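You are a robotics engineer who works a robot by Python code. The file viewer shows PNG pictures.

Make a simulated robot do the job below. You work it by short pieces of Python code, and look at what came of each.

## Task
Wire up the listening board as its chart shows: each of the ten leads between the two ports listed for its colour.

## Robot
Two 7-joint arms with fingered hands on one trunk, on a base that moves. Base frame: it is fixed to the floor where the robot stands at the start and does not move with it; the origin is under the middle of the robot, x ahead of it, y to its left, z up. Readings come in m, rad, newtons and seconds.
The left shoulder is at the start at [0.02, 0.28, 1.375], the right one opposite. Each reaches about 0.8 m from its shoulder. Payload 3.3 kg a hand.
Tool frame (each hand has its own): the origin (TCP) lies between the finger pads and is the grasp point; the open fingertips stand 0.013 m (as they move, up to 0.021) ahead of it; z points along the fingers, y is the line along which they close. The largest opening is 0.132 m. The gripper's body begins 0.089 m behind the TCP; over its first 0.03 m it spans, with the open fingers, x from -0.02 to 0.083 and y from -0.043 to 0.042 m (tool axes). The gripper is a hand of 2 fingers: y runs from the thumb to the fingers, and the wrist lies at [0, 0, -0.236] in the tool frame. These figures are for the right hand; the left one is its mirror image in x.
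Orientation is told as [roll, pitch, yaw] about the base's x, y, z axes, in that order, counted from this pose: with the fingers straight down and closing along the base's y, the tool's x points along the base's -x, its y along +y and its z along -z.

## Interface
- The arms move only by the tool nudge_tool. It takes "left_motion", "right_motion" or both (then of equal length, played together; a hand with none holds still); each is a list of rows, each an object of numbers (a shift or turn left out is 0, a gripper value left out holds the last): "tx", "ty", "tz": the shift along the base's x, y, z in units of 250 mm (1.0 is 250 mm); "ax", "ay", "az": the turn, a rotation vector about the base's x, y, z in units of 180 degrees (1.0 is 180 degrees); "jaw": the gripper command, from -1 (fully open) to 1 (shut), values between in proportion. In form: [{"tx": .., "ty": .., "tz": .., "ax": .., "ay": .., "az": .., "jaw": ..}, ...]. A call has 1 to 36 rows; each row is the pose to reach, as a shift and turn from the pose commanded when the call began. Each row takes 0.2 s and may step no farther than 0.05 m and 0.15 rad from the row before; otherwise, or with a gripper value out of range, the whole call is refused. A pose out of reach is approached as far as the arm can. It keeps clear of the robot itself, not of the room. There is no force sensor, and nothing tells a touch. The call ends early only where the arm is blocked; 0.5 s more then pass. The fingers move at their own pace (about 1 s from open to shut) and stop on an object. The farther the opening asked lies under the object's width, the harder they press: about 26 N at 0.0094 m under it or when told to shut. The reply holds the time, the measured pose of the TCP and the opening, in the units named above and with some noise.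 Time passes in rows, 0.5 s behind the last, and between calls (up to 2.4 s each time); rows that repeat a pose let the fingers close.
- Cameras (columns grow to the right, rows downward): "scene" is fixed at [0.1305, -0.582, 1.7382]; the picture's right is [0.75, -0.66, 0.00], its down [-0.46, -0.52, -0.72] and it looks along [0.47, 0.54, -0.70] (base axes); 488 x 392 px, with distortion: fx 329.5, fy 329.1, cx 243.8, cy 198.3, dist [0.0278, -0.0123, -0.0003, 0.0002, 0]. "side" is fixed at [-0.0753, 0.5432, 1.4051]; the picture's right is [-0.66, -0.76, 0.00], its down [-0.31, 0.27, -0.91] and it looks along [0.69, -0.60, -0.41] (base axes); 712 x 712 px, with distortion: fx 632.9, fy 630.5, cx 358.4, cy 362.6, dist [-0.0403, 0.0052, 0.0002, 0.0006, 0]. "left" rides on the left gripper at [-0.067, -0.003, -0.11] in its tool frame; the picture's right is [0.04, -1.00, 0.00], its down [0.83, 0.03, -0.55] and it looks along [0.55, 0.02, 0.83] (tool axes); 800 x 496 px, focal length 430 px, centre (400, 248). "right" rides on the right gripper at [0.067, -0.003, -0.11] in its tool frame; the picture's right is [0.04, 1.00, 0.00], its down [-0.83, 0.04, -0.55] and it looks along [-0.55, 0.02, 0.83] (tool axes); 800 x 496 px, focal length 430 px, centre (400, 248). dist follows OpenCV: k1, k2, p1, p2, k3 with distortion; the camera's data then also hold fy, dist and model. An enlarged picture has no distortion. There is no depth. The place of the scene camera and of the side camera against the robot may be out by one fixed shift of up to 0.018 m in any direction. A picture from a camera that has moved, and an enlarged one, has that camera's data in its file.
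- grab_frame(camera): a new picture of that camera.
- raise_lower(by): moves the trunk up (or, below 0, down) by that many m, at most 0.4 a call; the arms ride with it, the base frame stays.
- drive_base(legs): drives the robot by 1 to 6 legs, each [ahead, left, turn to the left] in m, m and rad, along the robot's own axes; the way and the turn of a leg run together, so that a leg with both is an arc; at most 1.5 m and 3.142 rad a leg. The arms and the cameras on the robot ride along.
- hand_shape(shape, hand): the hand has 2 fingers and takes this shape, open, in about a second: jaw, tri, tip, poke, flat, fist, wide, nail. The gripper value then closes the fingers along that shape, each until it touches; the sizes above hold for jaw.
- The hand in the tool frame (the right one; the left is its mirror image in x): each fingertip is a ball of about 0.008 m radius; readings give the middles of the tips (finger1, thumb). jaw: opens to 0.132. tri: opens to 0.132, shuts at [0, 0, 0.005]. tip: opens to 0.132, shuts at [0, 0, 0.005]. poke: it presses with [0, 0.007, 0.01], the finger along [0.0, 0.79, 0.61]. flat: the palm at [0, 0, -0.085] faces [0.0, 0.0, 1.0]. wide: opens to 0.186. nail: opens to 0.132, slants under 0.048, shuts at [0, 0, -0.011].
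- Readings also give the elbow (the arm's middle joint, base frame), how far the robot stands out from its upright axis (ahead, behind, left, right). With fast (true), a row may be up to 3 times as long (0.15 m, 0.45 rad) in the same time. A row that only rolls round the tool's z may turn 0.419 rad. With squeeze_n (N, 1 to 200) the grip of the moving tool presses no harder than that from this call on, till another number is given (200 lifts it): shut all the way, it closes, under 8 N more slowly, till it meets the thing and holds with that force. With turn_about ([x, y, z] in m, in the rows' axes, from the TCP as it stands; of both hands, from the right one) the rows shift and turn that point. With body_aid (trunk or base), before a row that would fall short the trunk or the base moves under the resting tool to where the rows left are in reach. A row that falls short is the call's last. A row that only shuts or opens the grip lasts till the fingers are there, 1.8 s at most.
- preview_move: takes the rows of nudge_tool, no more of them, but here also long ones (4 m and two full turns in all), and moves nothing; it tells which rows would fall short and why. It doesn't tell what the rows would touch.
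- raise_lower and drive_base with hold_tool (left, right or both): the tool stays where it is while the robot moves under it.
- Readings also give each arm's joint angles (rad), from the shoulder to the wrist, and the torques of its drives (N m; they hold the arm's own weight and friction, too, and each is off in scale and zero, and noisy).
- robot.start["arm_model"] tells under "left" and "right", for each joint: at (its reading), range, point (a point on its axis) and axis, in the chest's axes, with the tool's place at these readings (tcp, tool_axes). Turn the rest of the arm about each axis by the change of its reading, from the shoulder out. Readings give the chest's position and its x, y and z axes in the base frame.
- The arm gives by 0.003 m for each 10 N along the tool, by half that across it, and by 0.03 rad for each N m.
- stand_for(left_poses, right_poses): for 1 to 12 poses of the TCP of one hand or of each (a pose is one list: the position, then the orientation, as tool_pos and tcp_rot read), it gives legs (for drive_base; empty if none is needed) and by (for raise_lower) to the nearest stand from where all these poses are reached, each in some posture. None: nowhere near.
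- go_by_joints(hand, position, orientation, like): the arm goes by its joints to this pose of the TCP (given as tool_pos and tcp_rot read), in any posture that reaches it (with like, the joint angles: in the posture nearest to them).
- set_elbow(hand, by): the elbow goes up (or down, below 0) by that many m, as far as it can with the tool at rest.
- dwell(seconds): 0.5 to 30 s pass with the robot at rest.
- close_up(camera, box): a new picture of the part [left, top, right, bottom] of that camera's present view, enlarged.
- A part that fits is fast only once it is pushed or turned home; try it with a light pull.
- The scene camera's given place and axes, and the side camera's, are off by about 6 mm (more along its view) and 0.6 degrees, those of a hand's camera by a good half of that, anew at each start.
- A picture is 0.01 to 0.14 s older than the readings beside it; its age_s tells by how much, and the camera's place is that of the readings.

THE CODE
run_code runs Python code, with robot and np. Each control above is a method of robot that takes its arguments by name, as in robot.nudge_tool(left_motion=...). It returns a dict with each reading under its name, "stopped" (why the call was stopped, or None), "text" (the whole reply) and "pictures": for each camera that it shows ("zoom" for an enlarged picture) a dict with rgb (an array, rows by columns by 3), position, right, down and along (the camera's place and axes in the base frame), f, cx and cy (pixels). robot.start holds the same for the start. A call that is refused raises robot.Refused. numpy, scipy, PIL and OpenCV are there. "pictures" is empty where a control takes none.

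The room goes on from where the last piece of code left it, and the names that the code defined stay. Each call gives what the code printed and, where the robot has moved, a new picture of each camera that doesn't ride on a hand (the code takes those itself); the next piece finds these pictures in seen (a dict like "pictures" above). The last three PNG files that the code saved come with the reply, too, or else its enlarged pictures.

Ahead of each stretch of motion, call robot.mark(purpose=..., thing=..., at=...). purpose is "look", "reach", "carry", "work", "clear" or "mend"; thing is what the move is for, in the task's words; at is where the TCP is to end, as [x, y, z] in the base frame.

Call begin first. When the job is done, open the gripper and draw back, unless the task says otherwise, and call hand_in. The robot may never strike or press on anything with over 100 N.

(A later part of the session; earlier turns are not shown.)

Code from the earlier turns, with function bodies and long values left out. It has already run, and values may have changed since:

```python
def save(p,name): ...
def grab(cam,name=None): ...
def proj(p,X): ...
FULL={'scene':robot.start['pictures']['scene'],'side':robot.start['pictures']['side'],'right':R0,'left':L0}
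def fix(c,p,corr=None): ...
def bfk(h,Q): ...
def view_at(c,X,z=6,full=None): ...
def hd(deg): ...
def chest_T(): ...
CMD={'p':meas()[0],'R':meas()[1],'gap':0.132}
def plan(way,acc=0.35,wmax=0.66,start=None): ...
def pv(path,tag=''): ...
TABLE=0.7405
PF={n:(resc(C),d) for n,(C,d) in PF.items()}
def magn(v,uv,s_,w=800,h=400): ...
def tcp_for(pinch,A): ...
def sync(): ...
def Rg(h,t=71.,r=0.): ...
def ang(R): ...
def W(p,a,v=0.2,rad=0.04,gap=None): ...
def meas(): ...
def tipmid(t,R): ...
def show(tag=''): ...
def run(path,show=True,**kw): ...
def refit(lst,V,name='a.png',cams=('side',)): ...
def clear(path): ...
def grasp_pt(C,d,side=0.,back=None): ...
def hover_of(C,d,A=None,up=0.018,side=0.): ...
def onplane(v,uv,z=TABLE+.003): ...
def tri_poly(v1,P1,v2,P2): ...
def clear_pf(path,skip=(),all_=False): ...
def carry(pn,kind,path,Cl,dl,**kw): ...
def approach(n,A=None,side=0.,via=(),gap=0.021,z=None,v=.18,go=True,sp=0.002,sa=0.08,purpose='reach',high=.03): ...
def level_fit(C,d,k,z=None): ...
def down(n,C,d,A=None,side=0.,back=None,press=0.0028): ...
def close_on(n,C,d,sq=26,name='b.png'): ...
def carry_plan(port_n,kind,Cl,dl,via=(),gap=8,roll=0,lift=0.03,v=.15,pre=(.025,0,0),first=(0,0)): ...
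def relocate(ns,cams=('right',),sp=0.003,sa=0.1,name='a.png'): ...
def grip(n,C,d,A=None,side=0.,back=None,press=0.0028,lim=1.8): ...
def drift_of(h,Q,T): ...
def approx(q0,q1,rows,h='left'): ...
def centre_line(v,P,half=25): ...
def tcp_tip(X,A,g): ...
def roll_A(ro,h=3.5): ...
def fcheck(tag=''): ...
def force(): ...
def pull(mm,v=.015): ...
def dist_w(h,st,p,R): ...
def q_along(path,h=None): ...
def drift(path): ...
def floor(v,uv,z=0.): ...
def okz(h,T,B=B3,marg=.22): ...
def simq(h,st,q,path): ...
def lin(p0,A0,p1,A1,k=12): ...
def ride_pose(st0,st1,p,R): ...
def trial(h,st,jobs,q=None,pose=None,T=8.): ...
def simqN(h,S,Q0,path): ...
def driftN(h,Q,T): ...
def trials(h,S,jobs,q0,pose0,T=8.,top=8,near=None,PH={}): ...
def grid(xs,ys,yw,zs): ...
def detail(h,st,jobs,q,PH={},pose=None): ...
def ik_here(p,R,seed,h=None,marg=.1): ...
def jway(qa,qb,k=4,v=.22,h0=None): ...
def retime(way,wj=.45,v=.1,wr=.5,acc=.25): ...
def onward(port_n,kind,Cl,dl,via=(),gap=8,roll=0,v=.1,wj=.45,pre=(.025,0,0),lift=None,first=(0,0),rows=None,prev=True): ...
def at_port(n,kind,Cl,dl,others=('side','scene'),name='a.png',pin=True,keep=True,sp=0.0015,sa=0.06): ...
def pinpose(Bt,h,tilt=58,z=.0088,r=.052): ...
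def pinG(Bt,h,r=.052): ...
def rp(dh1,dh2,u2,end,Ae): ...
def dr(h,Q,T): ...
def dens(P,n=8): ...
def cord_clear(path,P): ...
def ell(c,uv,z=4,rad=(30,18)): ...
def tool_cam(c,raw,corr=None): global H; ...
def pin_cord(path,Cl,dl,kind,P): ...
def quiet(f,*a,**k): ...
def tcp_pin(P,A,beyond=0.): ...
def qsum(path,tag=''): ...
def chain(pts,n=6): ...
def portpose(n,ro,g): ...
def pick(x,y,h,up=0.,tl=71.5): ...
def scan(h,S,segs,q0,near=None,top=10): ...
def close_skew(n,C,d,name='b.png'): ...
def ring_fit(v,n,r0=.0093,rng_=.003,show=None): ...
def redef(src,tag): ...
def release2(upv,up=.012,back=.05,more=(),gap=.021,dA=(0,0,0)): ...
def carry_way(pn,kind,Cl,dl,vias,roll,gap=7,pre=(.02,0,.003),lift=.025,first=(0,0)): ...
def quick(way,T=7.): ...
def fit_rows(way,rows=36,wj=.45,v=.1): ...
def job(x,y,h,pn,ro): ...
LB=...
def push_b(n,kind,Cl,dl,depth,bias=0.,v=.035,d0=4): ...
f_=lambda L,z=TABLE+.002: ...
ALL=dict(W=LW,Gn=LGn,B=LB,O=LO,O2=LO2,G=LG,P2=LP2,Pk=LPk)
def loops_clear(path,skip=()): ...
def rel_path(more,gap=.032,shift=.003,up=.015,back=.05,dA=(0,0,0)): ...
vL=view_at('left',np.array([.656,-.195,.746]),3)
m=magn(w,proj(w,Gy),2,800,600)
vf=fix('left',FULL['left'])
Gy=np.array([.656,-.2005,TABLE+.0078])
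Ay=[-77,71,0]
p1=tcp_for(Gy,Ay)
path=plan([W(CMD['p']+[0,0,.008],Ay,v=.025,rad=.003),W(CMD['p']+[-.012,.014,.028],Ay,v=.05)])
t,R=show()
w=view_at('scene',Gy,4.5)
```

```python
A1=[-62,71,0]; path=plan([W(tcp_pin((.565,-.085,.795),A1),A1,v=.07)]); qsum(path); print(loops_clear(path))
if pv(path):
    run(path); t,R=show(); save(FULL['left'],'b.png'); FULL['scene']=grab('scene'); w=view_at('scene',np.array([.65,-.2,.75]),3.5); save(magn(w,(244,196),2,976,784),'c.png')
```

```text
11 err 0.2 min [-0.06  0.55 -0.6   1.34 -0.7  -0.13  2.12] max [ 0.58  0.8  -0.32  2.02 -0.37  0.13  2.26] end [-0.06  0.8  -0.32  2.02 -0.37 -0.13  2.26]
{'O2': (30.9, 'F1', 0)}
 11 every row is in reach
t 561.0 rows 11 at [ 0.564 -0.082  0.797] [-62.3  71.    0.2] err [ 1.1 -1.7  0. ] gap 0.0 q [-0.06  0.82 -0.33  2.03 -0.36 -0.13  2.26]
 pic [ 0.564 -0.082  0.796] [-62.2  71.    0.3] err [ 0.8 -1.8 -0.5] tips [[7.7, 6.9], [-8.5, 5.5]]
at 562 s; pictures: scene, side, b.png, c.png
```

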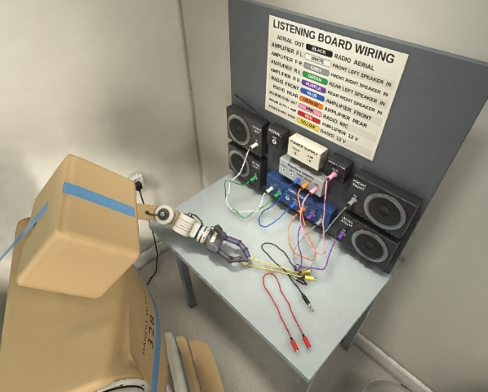

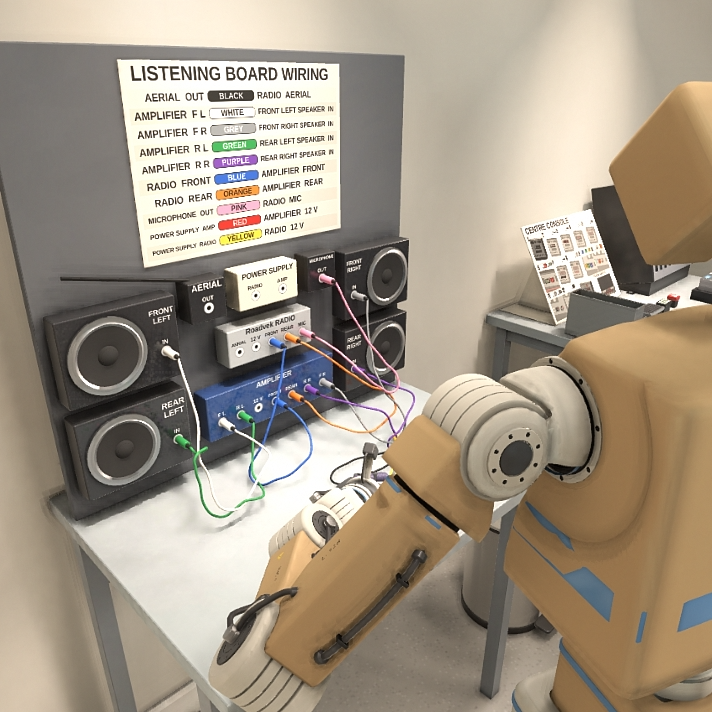

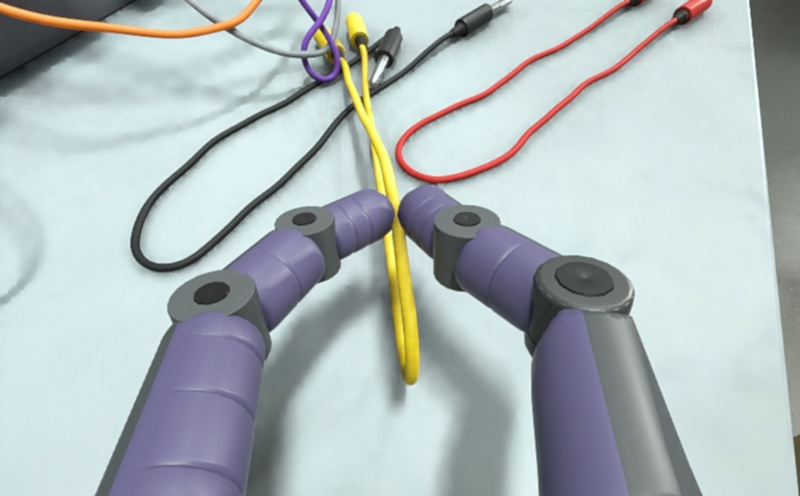

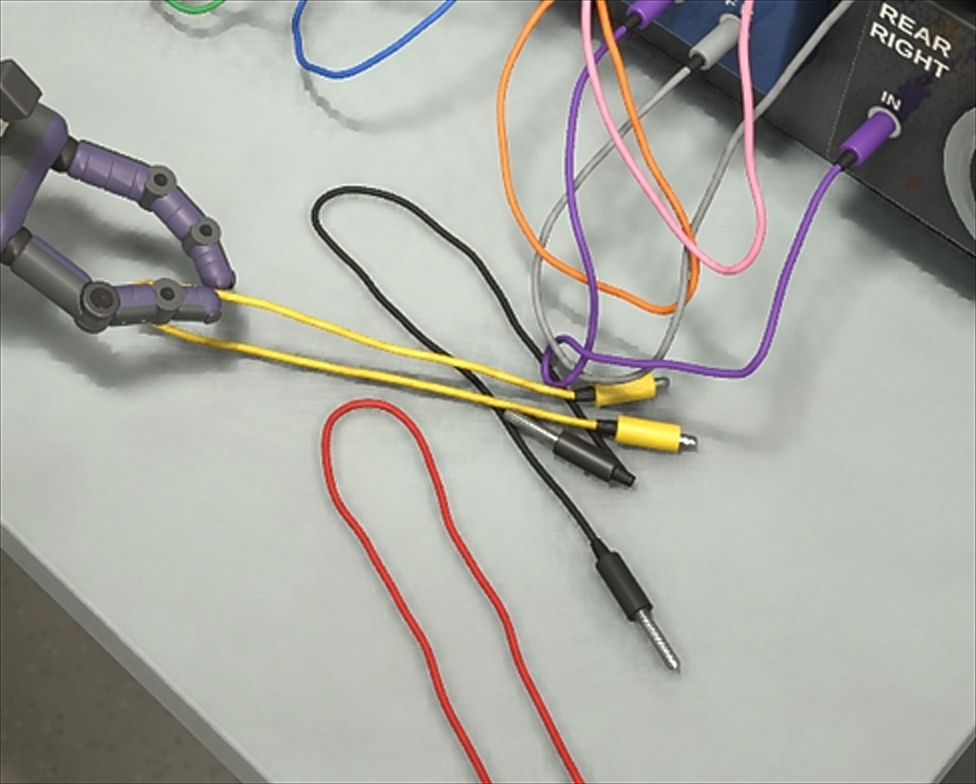

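```python
for hA,hB in ((-65,-65),(-72,-78),(-78,-90)):
    A1=[hA,68,0]; A2=[hB,71,0]
    way=[W(tcp_pin((.555,-.055,.87),A1),A1,v=.07,rad=.03),W(tcp_pin((.52,.03,.86),A2),A2,v=.07,rad=.04),W(tcp_pin((.475,.125,.775),A2),A2,v=.07)]
    path=plan(way); qsum(path); print(loops_clear(path)); pv(path)
```

```text
23 err 0.4 min [-1.03  0.82 -0.33  1.9  -0.45 -0.16  2.15] max [-0.05  1.19  0.44  2.26 -0.27  0.62  2.58] end [-1.03  1.    0.39  1.9  -0.28  0.62  2.15]
{}
 23 every row is in reach
 23 err 0.4 min [-0.89  0.82 -0.33  1.73 -0.53 -0.13  2.08] max [ 0.    1.26  0.36  2.14 -0.36  0.82  2.55] end [-0.88  1.18  0.28  1.73 -0.4   0.82  2.08]
{}
 23 every row is in reach
 23 err 0.4 min [-0.51  0.82 -0.33  1.57 -0.63 -0.13  1.99] max [ 0.09  1.35 -0.01  2.06 -0.36  1.    2.51] end [-0.49  1.35 -0.13  1.57 -0.48  1.    1.99]
{}
 23 every row is in reach
at 564 s; pictures: scene, side
```

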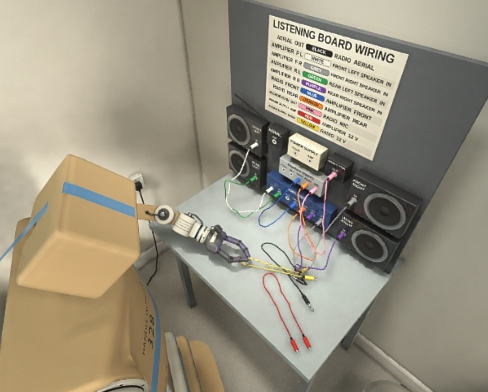

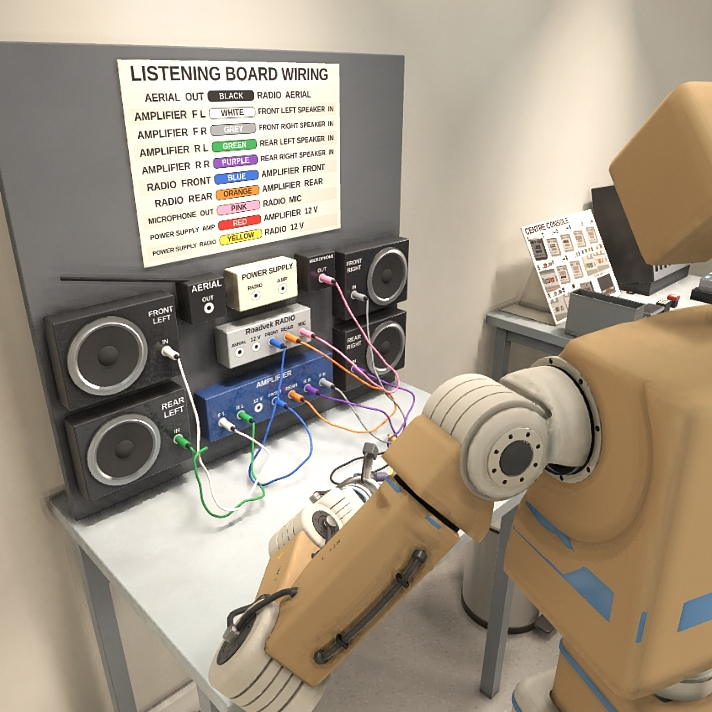

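```python
A1=[-68,68,0]; A2=[-72,70,0]
way=[W(tcp_pin((.568,-.05,.868),A1),A1,v=.07,rad=.03),W(tcp_pin((.535,.02,.865),A2),A2,v=.07,rad=.04)]
path=plan(way); run(path); t,R=show(); save(FULL['left'],'b.png'); FULL['scene']=grab('scene'); w=view_at('scene',np.array([.61,-.13,.75]),3.5); save(magn(w,(244,196),2,976,784),'c.png')
```

```text
t 567.3 rows 12 at [0.533 0.025 0.867] [-72.4  69.8   0. ] err [-1.5  0.3 -0.2] gap 0.0 q [-0.67  1.22  0.34  2.15 -0.38  0.32  2.5 ]
 pic [0.533 0.025 0.866] [-72.4  69.8   0.1] err [-0.6 -0.  -0.4] tips [[7.7, 6.9], [-8.5, 5.5]]
at 568 s; pictures: scene, side, b.png, c.png
```

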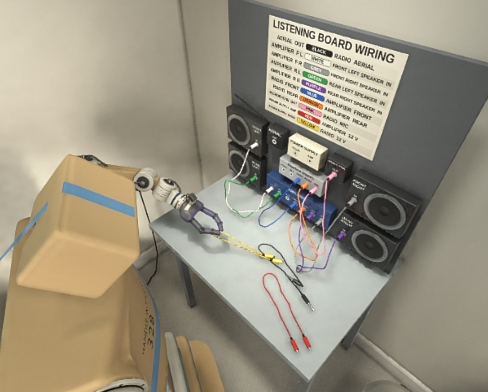

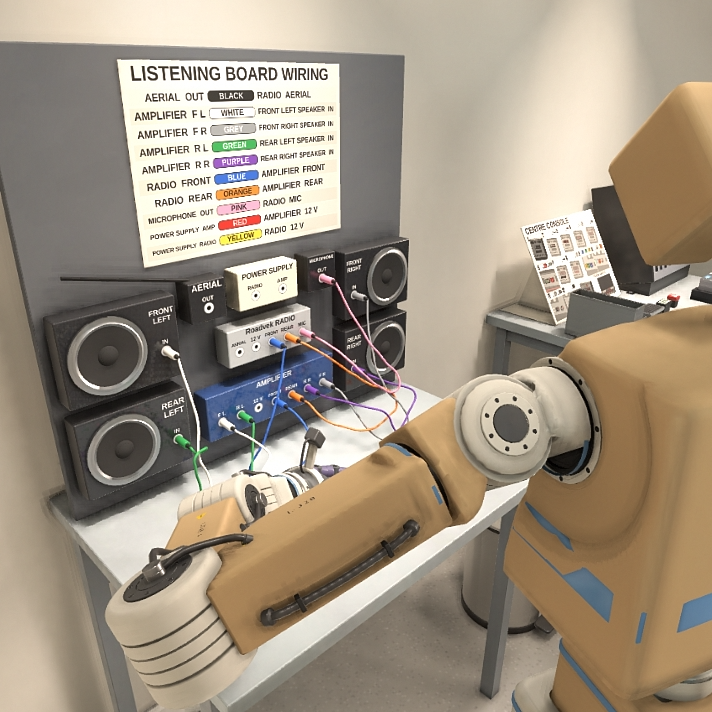

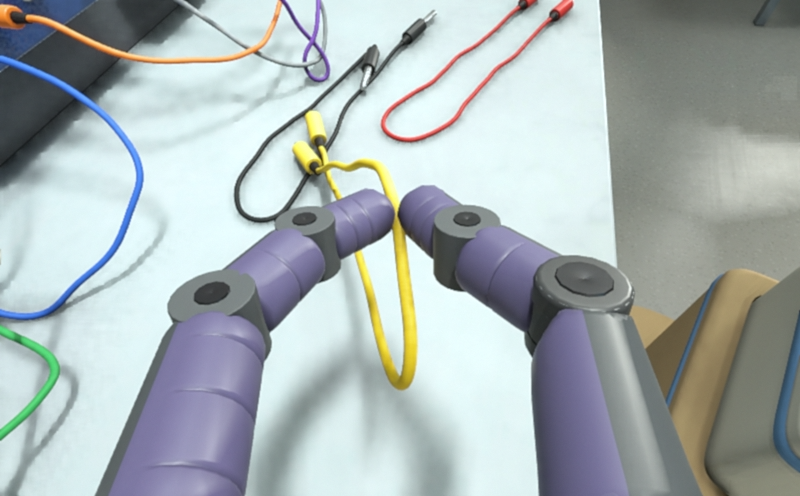

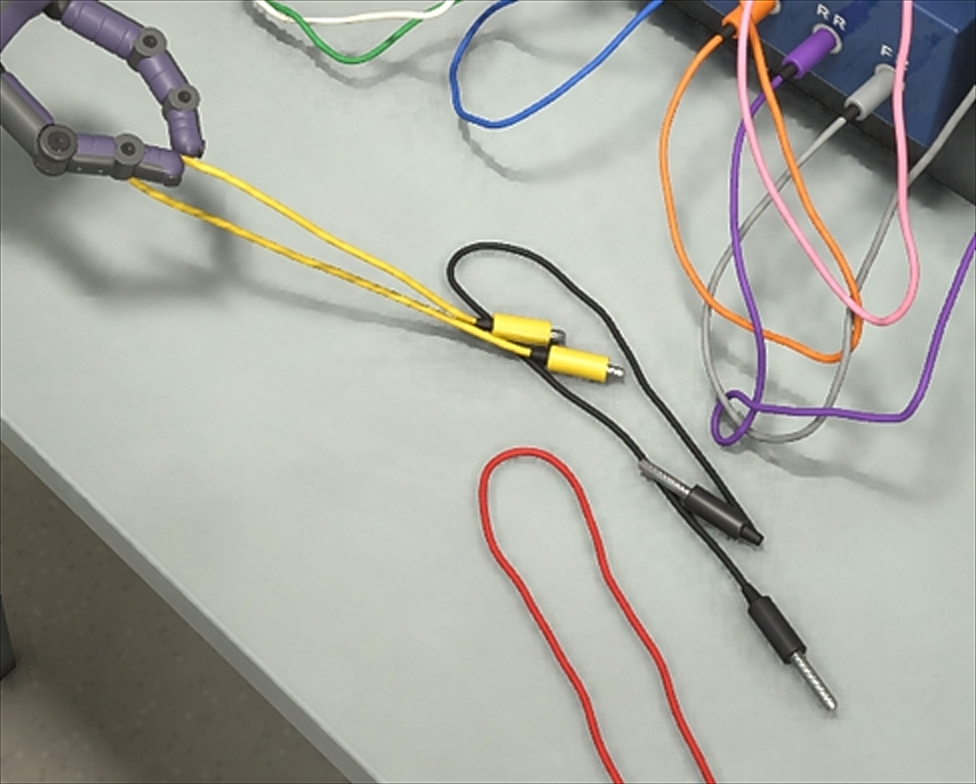

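```python
for hs in ((-74,-78,-80),(-76,-84,-88)):
    A1=[hs[0],70,-10]; A2=[hs[1],70,-28]; A3=[hs[2],70,-6]
    way=[W(tcp_pin((.51,.07,.858),A1),A1,v=.07,rad=.025),W(tcp_pin((.488,.125,.778),A2),A2,v=.07,rad=.025),W(tcp_pin((.485,.19,.757),A3),A3,v=.06)]
    path=plan(way); qsum(path); print(clear(path),loops_clear(path)); pv(path)
```

```text
21 err 0.2 min [-0.85  1.18 -0.08  1.39 -0.52  0.32  2.15] max [-0.52  1.33  0.52  2.15 -0.33  1.13  2.53] end [-0.68  1.33 -0.05  1.39 -0.33  1.13  2.15]
{'board': (263.6, 'F1', 0), 'table': (7.8, 'F0', 20), 'plugs': (225.8, 'F1', 'A_FL', 0)} {}
 21 every row is in reach
 22 err 0.3 min [-0.82  1.21 -0.66  1.26 -0.61  0.32  2.  ] max [-0.08  1.39  0.5   2.15 -0.38  1.26  2.53] end [-0.08  1.39 -0.66  1.26 -0.46  1.26  2.  ]
{'board': (263.2, 'F1', 0), 'table': (7.8, 'F0', 21), 'plugs': (225.3, 'F1', 'A_FL', 0)} {}
 22 every row is in reach
at 568 s; pictures: scene, side
```

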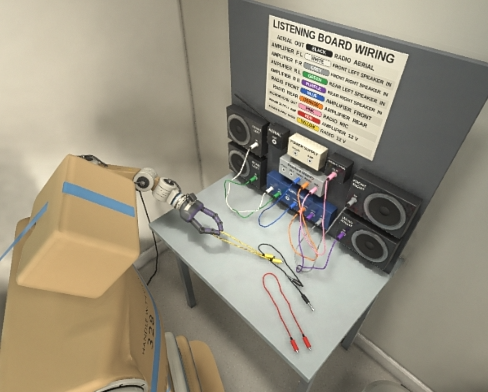

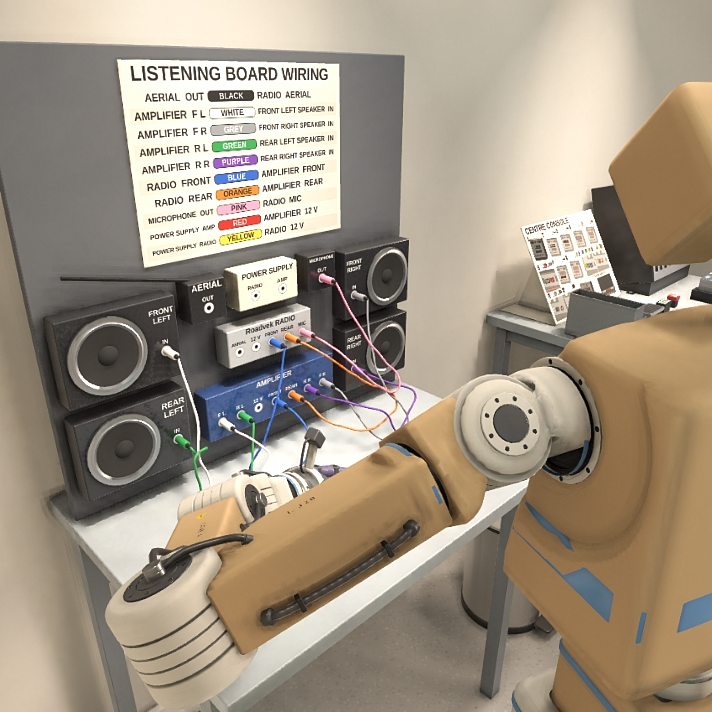

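```python
A1=[-73,70,-10]; A2=[-75,70,-28]; A3=[-76,70,-6]
way=[W(tcp_pin((.51,.07,.858),A1),A1,v=.07,rad=.025),W(tcp_pin((.488,.125,.778),A2),A2,v=.07,rad=.025),W(tcp_pin((.485,.185,.757),A3),A3,v=.06)]
path=plan(way); Q=qsum(path); c,Rc=chest_T(); J=bfk('left',Q)[2]@Rc.T+c; print(J[:,3].max(0),J[-1,3:].round(2))
if pv(path) and J[:,3,1].max()<.56:
    run(path); t,R=show(); save(FULL['left'],'b.png'); FULL['scene']=grab('scene'); w=view_at('scene',np.array([.56,.03,.75]),3.5); save(magn(w,(244,196),2,976,784),'c.png')
```

```text
21 err 0.3 min [-0.86  1.17  0.07  1.47 -0.52  0.32  2.16] max [-0.64  1.27  0.53  2.15 -0.34  1.04  2.54] end [-0.82  1.26  0.13  1.47 -0.34  1.04  2.16]
[0.28  0.411 1.044] [[0.27 0.41 1.04]
 [0.41 0.42 0.9 ]
 [0.44 0.41 0.84]
 [0.45 0.36 0.82]]
 21 every row is in reach
t 572.5 rows 21 at [0.485 0.189 0.758] [-76.1  69.9  -6. ] err [ 0.6 -1.3 -0.8] gap 0.0 q [-0.82  1.23  0.2   1.47 -0.48  1.03  2.08]
 pic [0.484 0.189 0.759] [-76.2  69.9  -6.1] err [-0.4 -1.4 -0.1] tips [[7.7, 6.9], [-8.5, 5.5]]
at 573 s; pictures: scene, side, b.png, c.png
```

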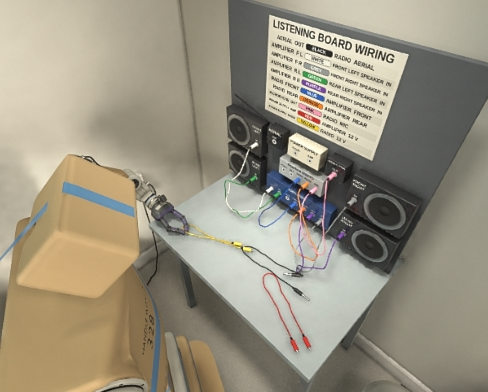

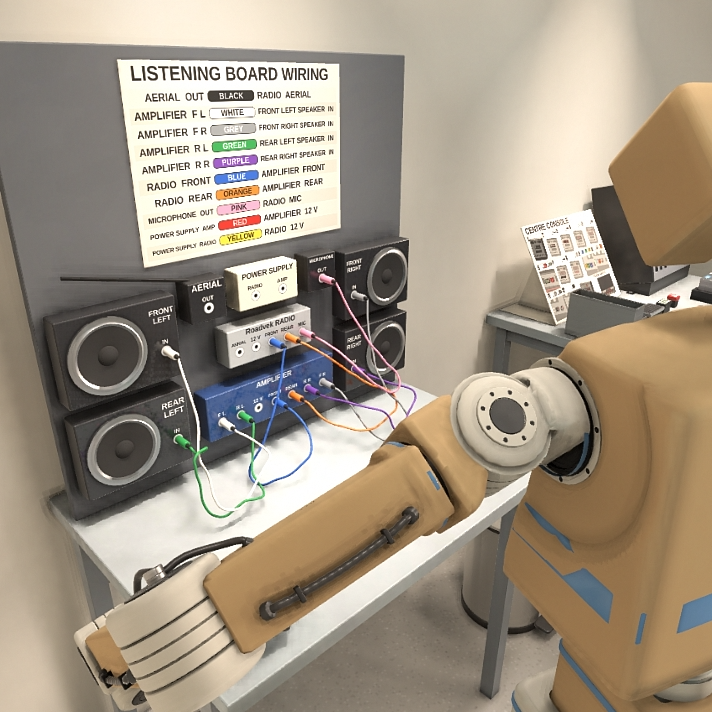

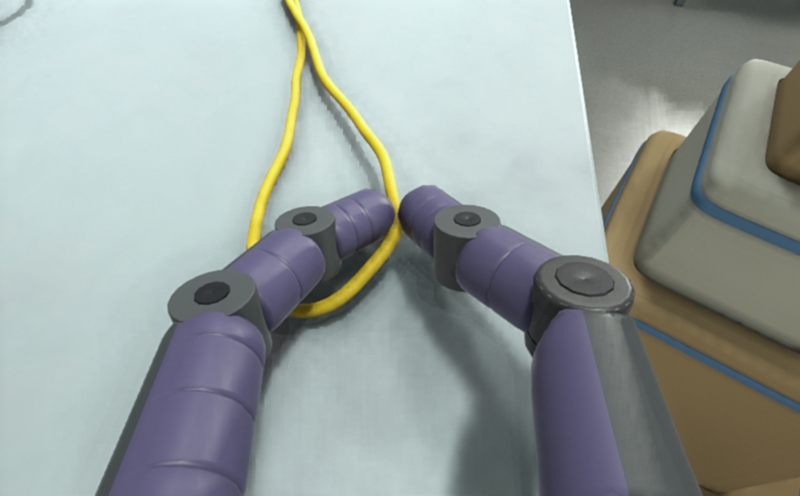

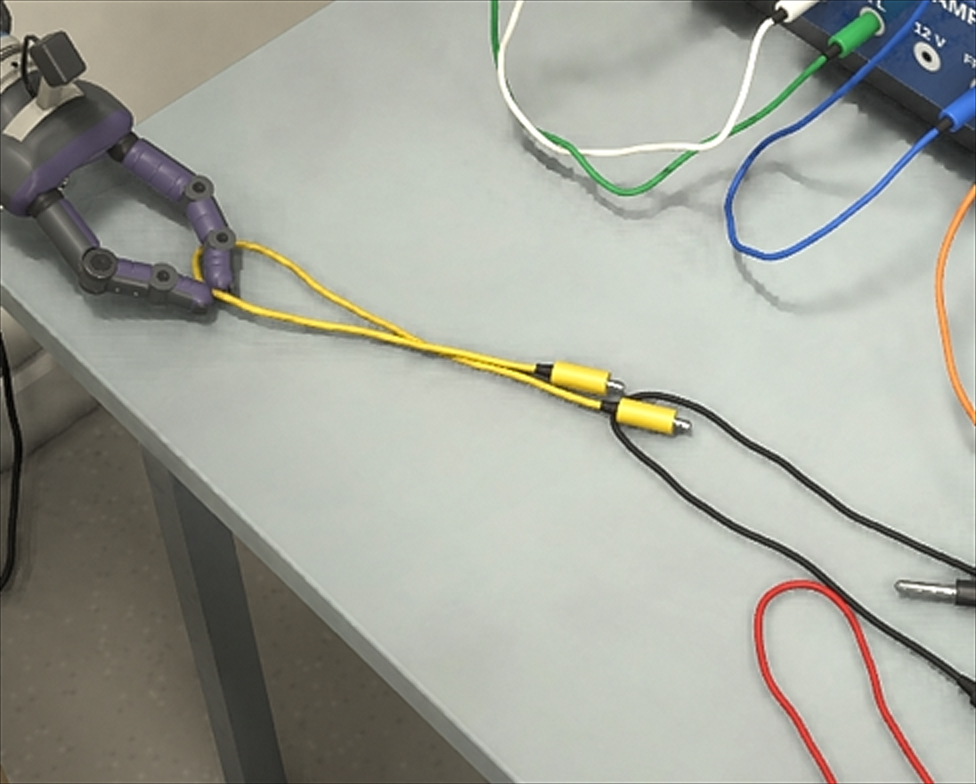

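```python
w_=magn(w,(244,196),2,976,784); print([onplane(w_,q,TABLE+.006).round(3) for q in [(535,369),(580,378),(602,405),(645,416)]])
A1=[-82,66,0]; A2=[-88,66,0]
way=[W(tcp_pin((.51,.16,.84),[-79,68,-3]),[-79,68,-3],v=.1,rad=.04),W(tcp_pin((.545,.12,.925),A1),A1,v=.08,rad=.015),W(tcp_pin((.52,.175,.928),A2),A2,v=.05)]
path=plan(way); Q=qsum(path); J=bfk('left',Q)[2]@Rc.T+c; print(J[:,3].max(0),J[-1,3:].round(2),loops_clear(path))
if pv(path) and J[:,3,1].max()<.56:
    run(path); t,R=show(); save(FULL['left'],'b.png'); FULL['scene']=grab('scene'); w=view_at('scene',np.array([.56,.03,.78]),3.5); save(magn(w,(244,196),2,976,784),'c.png')
```

```text
[array([0.59 , 0.026, 0.746]), array([0.604, 0.006, 0.746]), array([ 0.601, -0.015,  0.746]), array([ 0.613, -0.036,  0.746])]
 17 err 0.4 min [-1.12  1.23  0.2   1.47 -1.17  0.81  2.01] max [-0.82  1.35  1.17  1.84 -0.48  1.03  2.37] end [-1.12  1.35  1.17  1.61 -1.17  1.02  2.01]
[0.287 0.417 1.096] [[0.29 0.41 1.1 ]
 [0.49 0.41 1.09]
 [0.51 0.39 1.03]
 [0.51 0.34 1.  ]] {}
 17 every row is in reach
t 576.6 rows 17 at [0.52  0.179 0.929] [-88.1  66.3   0.2] err [ 0.1 -1.  -1.5] gap 0.0 q [-0.9   1.33  1.03  1.6  -1.29  0.98  1.95]
 pic [0.519 0.178 0.929] [-88.   66.4   0.1] err [-1.1 -1.5 -1. ] tips [[7.7, 6.9], [-8.5, 5.5]]
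at 577 s; pictures: scene, side, b.png, c.png
```

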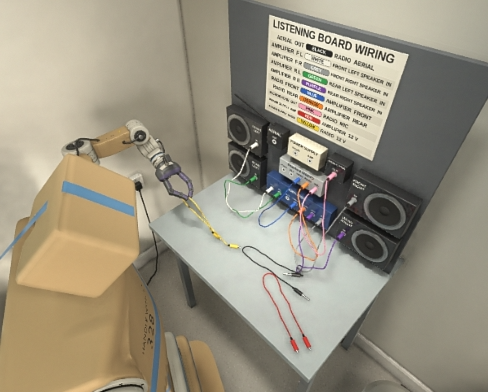

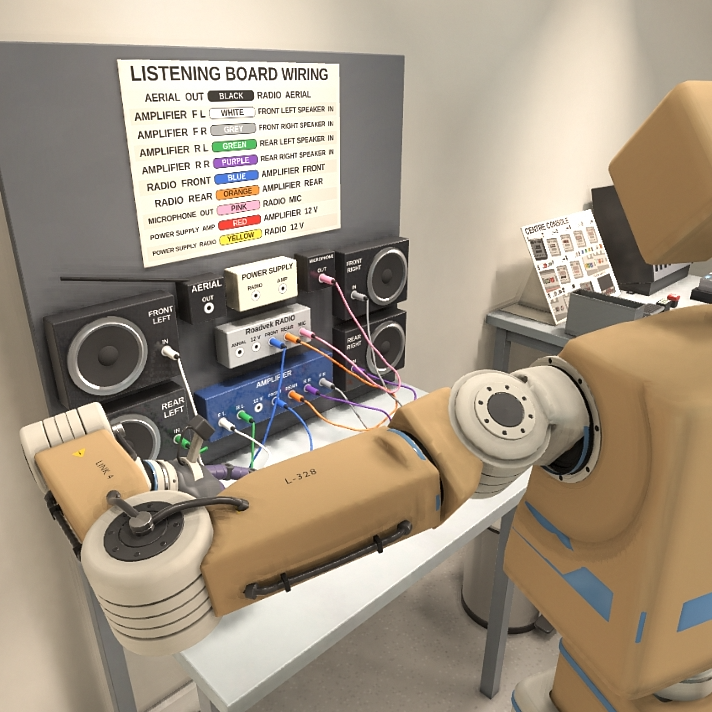

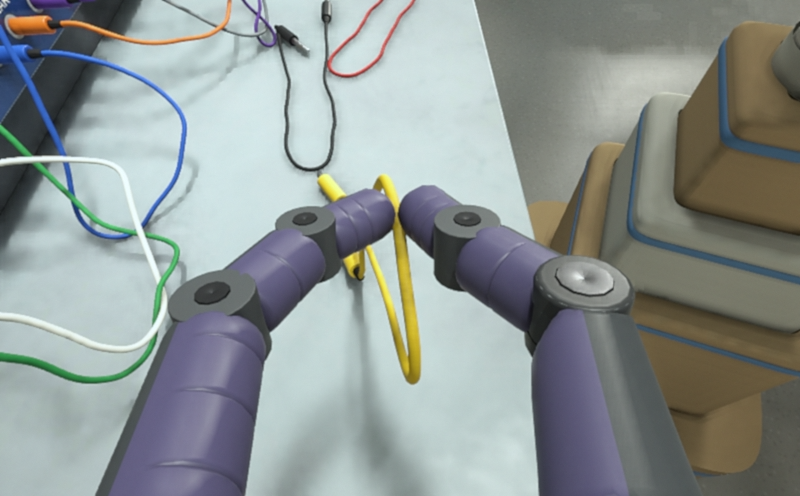

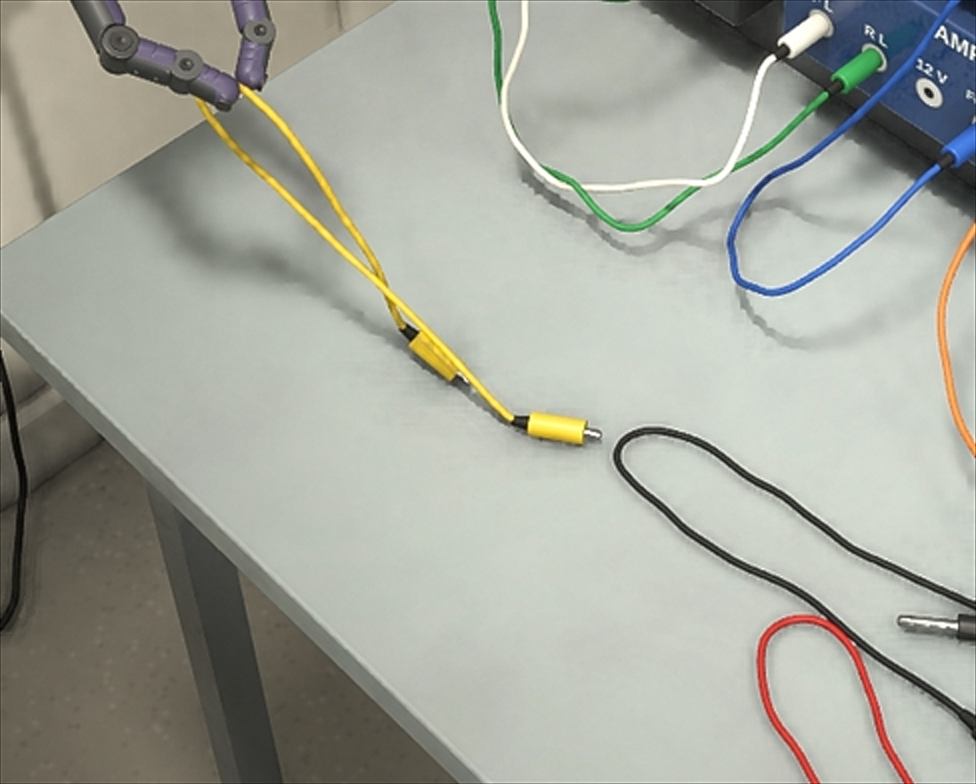

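```python
for h1,h2,ro in ((-62,-58,-20),(-68,-66,-25),(-74,-74,-25)):
    A1=[h1,68,ro]; A2=[h2,70,ro]; A3=[h2,70,-8]
    way=[W(tcp_pin((.53,.205,.885),A1),A1,v=.08,rad=.03),W(tcp_pin((.525,.25,.79),A2),A2,v=.08,rad=.02),W(tcp_pin((.53,.26,.76),A3),A3,v=.05)]
    path=plan(way); Q=qsum(path); J=bfk('left',Q)[2]@Rc.T+c; print(J[:,3].max(0),J[-1,3:].round(2).tolist(),clear(path)['table']); pv(path)
```

```text
24 err 0.3 min [-0.9   1.02  0.45  1.22 -1.29  0.79  1.95] max [-0.69  1.33  1.03  1.65 -0.88  0.98  2.38] end [-0.69  1.04  0.45  1.22 -0.88  0.96  1.96]
[0.287 0.414 1.081] [[0.24, 0.4, 1.0], [0.4, 0.47, 0.91], [0.42, 0.46, 0.84], [0.44, 0.41, 0.82]] (10.3, 'F0', 23)
 24 every row is in reach
 26 err 0.2 min [-0.9   1.21  0.09  1.12 -1.29  0.96  1.95] max [-0.58  1.33  1.03  1.6  -0.6   1.25  2.33] end [-0.59  1.23  0.09  1.12 -0.6   1.19  2.07]
[0.29  0.414 1.082] [[0.28, 0.4, 1.03], [0.43, 0.47, 0.91], [0.45, 0.47, 0.84], [0.47, 0.42, 0.82]] (10.3, 'F0', 25)
 26 every row is in reach
 25 err 0.4 min [-0.9   1.33 -0.54  1.01 -1.29  0.98  1.95] max [-0.22  1.45  1.03  1.6  -0.05  1.43  2.62] end [-0.26  1.34 -0.52  1.01 -0.05  1.38  2.43]
[0.319 0.413 1.083] [[0.31, 0.4, 1.04], [0.44, 0.47, 0.9], [0.48, 0.48, 0.84], [0.49, 0.43, 0.82]] (10.3, 'F0', 24)
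 25 every row is in reach
at 580 s; pictures: scene, side
```

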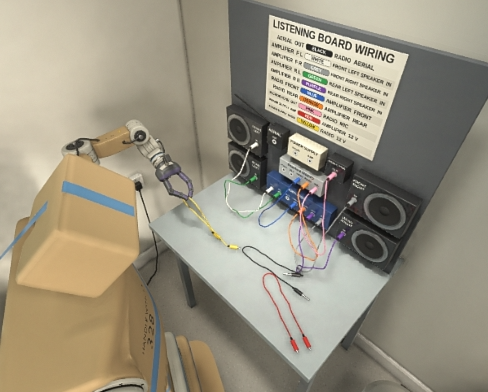

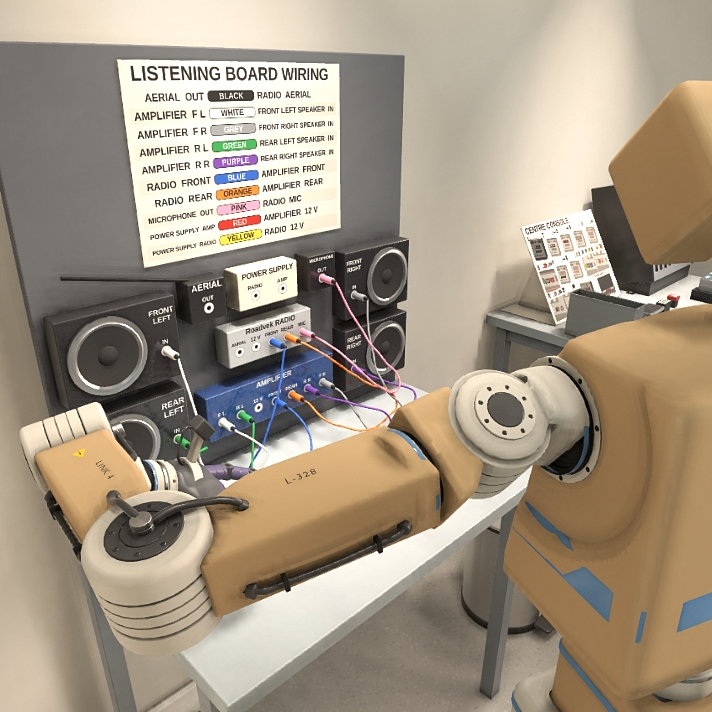

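```python
A1=[-60,68,-20]; A2=[-54,70,-20]; A3=[-54,70,-10]
way=[W(tcp_pin((.533,.205,.885),A1),A1,v=.09,rad=.03),W(tcp_pin((.53,.25,.79),A2),A2,v=.09,rad=.02),W(tcp_pin((.535,.262,.763),A3),A3,v=.05)]
path=plan(way); Q=qsum(path)
if pv(path):
    robot.mark(purpose='carry',thing='yellow lead, laid down on the table',at=[float(x) for x in path[-1][0]])
    run(path); t,R=show(); save(FULL['left'],'b.png'); FULL['scene']=grab('scene'); w=view_at('scene',np.array([.56,.1,.76]),4); save(magn(w,(244,196),2,976,784),'c.png')
```

```text
21 err 0.1 min [-0.9   0.97  0.55  1.27 -1.29  0.75  1.95] max [-0.69  1.33  1.03  1.67 -0.91  0.98  2.42] end [-0.69  0.97  0.55  1.27 -0.91  0.88  2.01]
 21 every row is in reach
t 585.0 rows 21 at [0.533 0.267 0.765] [-54.   69.8 -10. ] err [-0.   0.8  0.5] gap 0.0 q [-0.7   0.97  0.56  1.27 -0.94  0.88  1.99]
 pic [0.534 0.265 0.764] [-54.1  69.9 -10. ] err [ 0.8 -1.6 -0.1] tips [[7.7, 6.9], [-8.5, 5.5]]
at 585 s; pictures: scene, side, b.png, c.png
```

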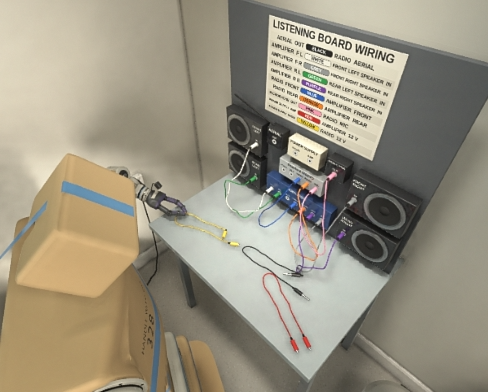

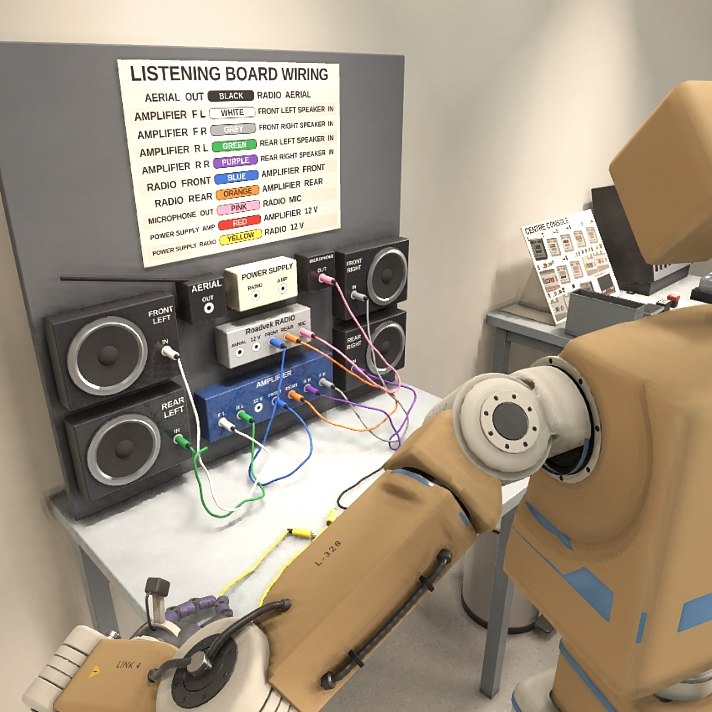

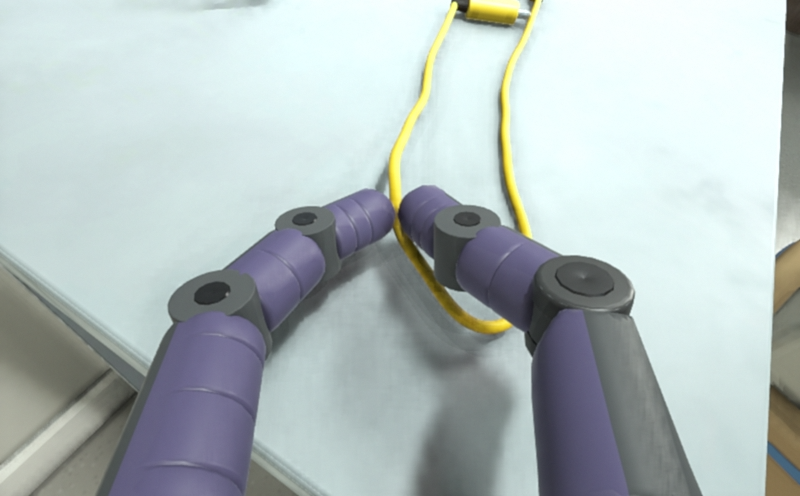

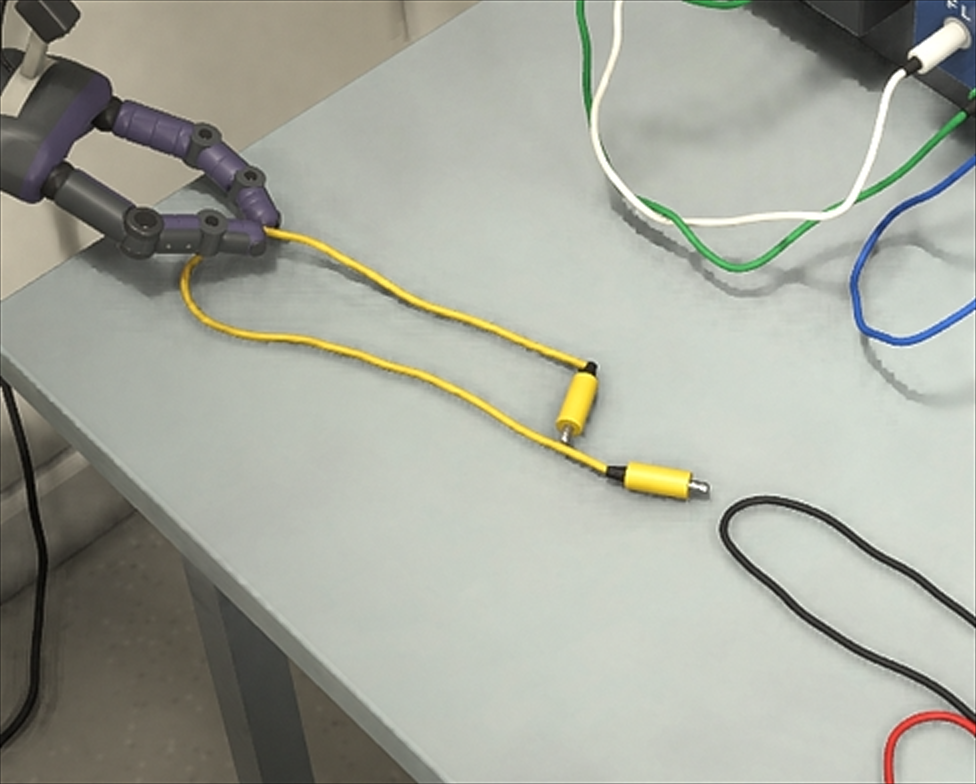

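```python
w_=magn(w,(244,196),2,976,784)
refit([('yellow1',(577,403),(565,443)),('yellow2',(658,481),(709,489))],w_,cams=('scene','side'),name='c.png')
S1=np.array([onplane(w_,q,TABLE+z) for q,z in [((275,234),.022),((320,245),.016),((370,275),.008),((420,305),.004),((480,324),.003),((540,348),.004),((590,367),.006)]]); print(S1.round(3),np.linalg.norm(np.diff(np.r_[[tipmid(t,R)],S1],axis=0),axis=1).sum())
S2=np.array([onplane(w_,q,TABLE+.002) for q in [(190,265),(190,300),(230,331),(310,342),(420,375),(490,410),(560,447),(610,471)]]); print(S2.round(3))
```

```text
yellow1 C [0.595 0.075 0.746] head -145.0 pitch 0.1 inl [50, 80]/[78, 93] med [0.074, 0.041] off face 0.243
yellow2 C [0.594 0.014 0.746] head -53.4 pitch 0.6 inl [46, 72]/[62, 85] med [0.091, 0.042] off face 0.247
[[0.541 0.251 0.762]
 [0.557 0.235 0.756]
 [0.567 0.208 0.748]
 [0.576 0.178 0.744]
 [0.592 0.149 0.743]
 [0.604 0.116 0.744]
 [0.614 0.089 0.746]] 0.1915364331268727
[[0.505 0.279 0.742]
 [0.492 0.259 0.742]
 [0.496 0.228 0.742]
 [0.522 0.196 0.742]
 [0.55  0.143 0.742]
 [0.562 0.103 0.742]
 [0.574 0.063 0.742]
 [0.583 0.036 0.742]]
at 585 s; pictures: c.png
```

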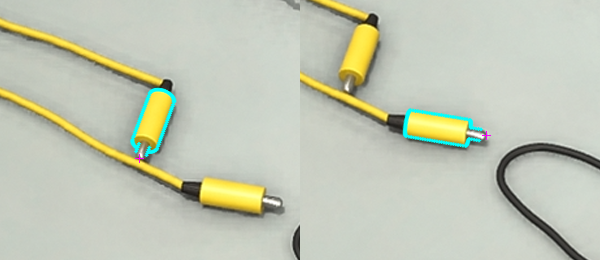

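```python
w=view_at('scene',np.array([.6,-.26,.75]),4); w_=magn(w,(244,196),2,976,784); save(w_,'b.png')
relocate(['red1','red2'],cams=('scene',),sp=.002,sa=.06,name='c.png')
for n in ('red1','red2'):
    C,d=PF[n]
    for h in (-112,-102,-92,-85):
        A=[h,72,0]; p1=tcp_for(grasp_pt(C,d)-[0,0,.001],A); q,e=ik_here(p1,Rg(*A),[.8,.4,-.6,1.,-.7,.3,2.]); print(n,h,clear_pf([(p1,Rg(*A),.021)],[n]),q.round(2),round(e*1000,1))
```

```text
red1 C [ 0.488 -0.387  0.746] head -112.4 pitch 0.1 inl [33]/[69] med [0.143]
red2 C [ 0.522 -0.404  0.746] head -112.0 pitch 0.0 inl [41]/[73] med [0.085]
red1 -112 [(-6.5, 'F0', 'red2', 0), (48.9, 'F1', 'black1', 0)] [ 1.08 -0.13 -1.61  0.35 -0.42  0.91  2.25] 0.4
red1 -102 [(-2.8, 'F0', 'red2', 0), (53.9, 'F1', 'black1', 0)] [ 0.85  0.01 -0.93  0.75 -0.78  0.3   1.84] 0.2
red1 -92 [(2.2, 'F0', 'red2', 0), (61.6, 'F1', 'black1', 0)] [ 0.63  0.06 -0.79  1.08 -0.65  0.02  1.88] 0.0
red1 -85 [(5.9, 'F0', 'red2', 0), (68.0, 'F1', 'black1', 0)] [ 0.51  0.06 -0.76  1.22 -0.52 -0.12  1.87] 0.0
red2 -112 [(-2.0, 'T0', 'red1', 0), (19.8, 'F2', 'black1', 0)] [ 1.11 -0.14 -1.87  0.35 -0.    0.93  2.68] 21.9
red2 -102 [(-5.8, 'T0', 'red1', 0), (22.7, 'F1', 'black1', 0)] [ 1.05 -0.14 -1.46  0.35 -0.41  0.74  2.24] 0.4
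red2 -92 [(-7.2, 'T0', 'red1', 0), (27.0, 'F1', 'black1', 0)] [ 0.79 -0.03 -0.85  0.77 -0.64  0.18  1.86] 0.2
red2 -85 [(-7.6, 'T0', 'red1', 0), (32.3, 'F1', 'black1', 0)] [ 0.65 -0.01 -0.76  0.98 -0.54 -0.01  1.86] 0.1
at 585 s; pictures: b.png, c.png
```

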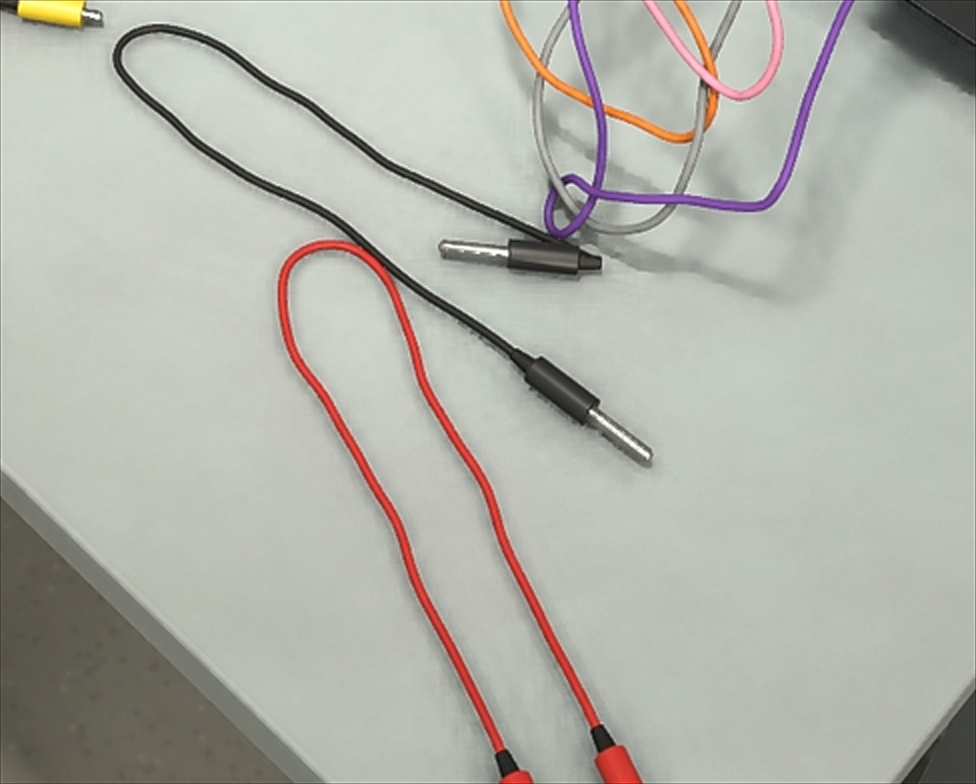

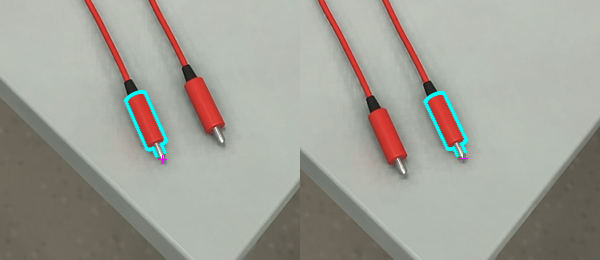

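```python
for ro in (-70,-60,-50,-45,45,50,60):
    pts=[portpose('A_12',ro,g) for g in (50,25,7,-9)]; path=[(p_,Rg(*a_),.013) for p_,a_ in pts]; c_=clear(path+[(path[-1][0],path[-1][1],.021)])
    best=None
    for seed in ([.8,.3,-.6,1.3,0,-1.,2.6],[.6,0,0,1.3,-.8,-.6,1.8],[.8,.5,-.8,1.3,.5,-1,2.9],[.8,.0,.3,1.3,-.8,-.5,.8]):
        q,e=ik_here(path[-1][0],path[-1][1],seed,marg=.2)
        if e<.002 and best is None: best=q
    print(ro,pts[-1][1].round(0),c_['plugs'][:3],c_['table'][:2],{k:cord_clear(path,ALL[k])[:2] for k in ('W','Gn')},cord_clear(path,LB[:7])[:2],cord_clear(path,LB[8:])[:2],None if best is None else best.round(2))
```

```text
-70 [  4.  71. -70.] (19.7, 'F0', 'A_RL') (53.3, 'F1') {'W': (6.0, 'F2'), 'Gn': (13.3, 'F1')} (-8.3, 'T0') (19.4, 'F1') [ 0.34  0.03  0.15  1.45 -0.06 -0.29  2.8 ]
-60 [  4.  71. -60.] (15.0, 'F0', 'A_RL') (59.4, 'F1') {'W': (4.7, 'F2'), 'Gn': (6.5, 'F1')} (-11.1, 'F1') (27.5, 'T0') [ 0.35  0.17 -0.08  1.48  0.12 -0.39  2.8 ]
-50 [  4.  71. -50.] (9.9, 'F1', 'A_RL') (66.5, 'F1') {'W': (1.2, 'F1'), 'Gn': (1.4, 'F1')} (-7.8, 'F1') (24.9, 'T0') [ 0.4   0.31 -0.31  1.5   0.27 -0.51  2.8 ]
-45 [  4.  71. -45.] (7.1, 'F0', 'A_RL') (70.3, 'F1') {'W': (1.0, 'F1'), 'Gn': (-0.8, 'F1')} (-5.9, 'F1') (23.7, 'T0') [ 0.44  0.38 -0.44  1.5   0.34 -0.57  2.8 ]
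45 [ 4. 71. 45.] (5.2, 'T1', 'A_FRONT') (72.4, 'T1') {'W': (50.1, 'F0'), 'Gn': (23.0, 'F0')} (-6.7, 'F0') (-10.4, 'T1') [ 1.18  0.41 -1.77  1.19  0.51 -1.41  2.28]
50 [ 4. 71. 50.] (7.9, 'T1', 'A_FRONT') (68.7, 'T1') {'W': (51.7, 'F0'), 'Gn': (24.6, 'F0')} (-7.6, 'F0') (-10.5, 'T1') [ 1.2   0.39 -1.8   1.16  0.47 -1.43  2.26]
60 [ 4. 71. 60.] (13.2, 'T0', 'A_FRONT') (61.7, 'T1') {'W': (54.2, 'F0'), 'Gn': (27.4, 'F0')} (-7.6, 'F0') (-8.5, 'T2') [ 1.22  0.34 -1.87  1.1   0.39 -1.47  2.22]
at 585 s; pictures: none, as the robot has not moved
```

```python
C,d=PF['red1']; Ar=[-86,71.5,0]; ph,Ar=hover_of(C,d,Ar); A0=ang(CMD['R']); p0=CMD['p'].copy()
def to_red(v2):
    way=[W(p0+[0,0,.045]-.008*hd(A0[0]),A0,v=.1,rad=.025,gap=.021),W(*v2,v=.22,rad=.08),W(ph+[0,0,.03]-.03*hd(Ar[0]),Ar,v=.22,rad=.03),W(ph,Ar,v=.08)]
    return [(p0,CMD['R'],.021)]*2+plan(way,start=dict(p=p0,R=CMD['R'],gap=.021))
for v2 in [((.56,.0,.83),[-68,71,-3]),((.57,.02,.82),[-60,72,0]),((.55,-.05,.83),[-78,72,0])]:
    path=to_red(v2); qsum(path); print(clear(path)['table'],loops_clear(path)); pv(path)
```

```text
22 err 0.2 min [-0.79  0.01 -0.59  1.26 -1.01 -0.32  1.81] max [ 0.46  0.97  0.8   2.01 -0.67  0.88  2.32] end [ 0.46  0.01 -0.59  1.29 -0.67 -0.24  1.81]
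(12.2, 'F0', 0) {}
 22 every row is in reach
 22 err 0.2 min [-0.78 -0.01 -0.54  1.26 -1.01 -0.34  1.77] max [ 0.45  0.97  0.8   2.04 -0.7   0.88  2.25] end [ 0.45 -0.01 -0.54  1.29 -0.7  -0.26  1.77]
(12.2, 'F0', 0) {}
 22 every row is in reach
 22 err 0.2 min [-0.79  0.03 -0.62  1.26 -1.01 -0.3   1.83] max [ 0.47  0.97  0.79  1.93 -0.65  0.88  2.25] end [ 0.47  0.03 -0.62  1.3  -0.65 -0.22  1.83]
(12.2, 'F0', 0) {}
 22 every row is in reach
at 585 s; pictures: scene, side
```

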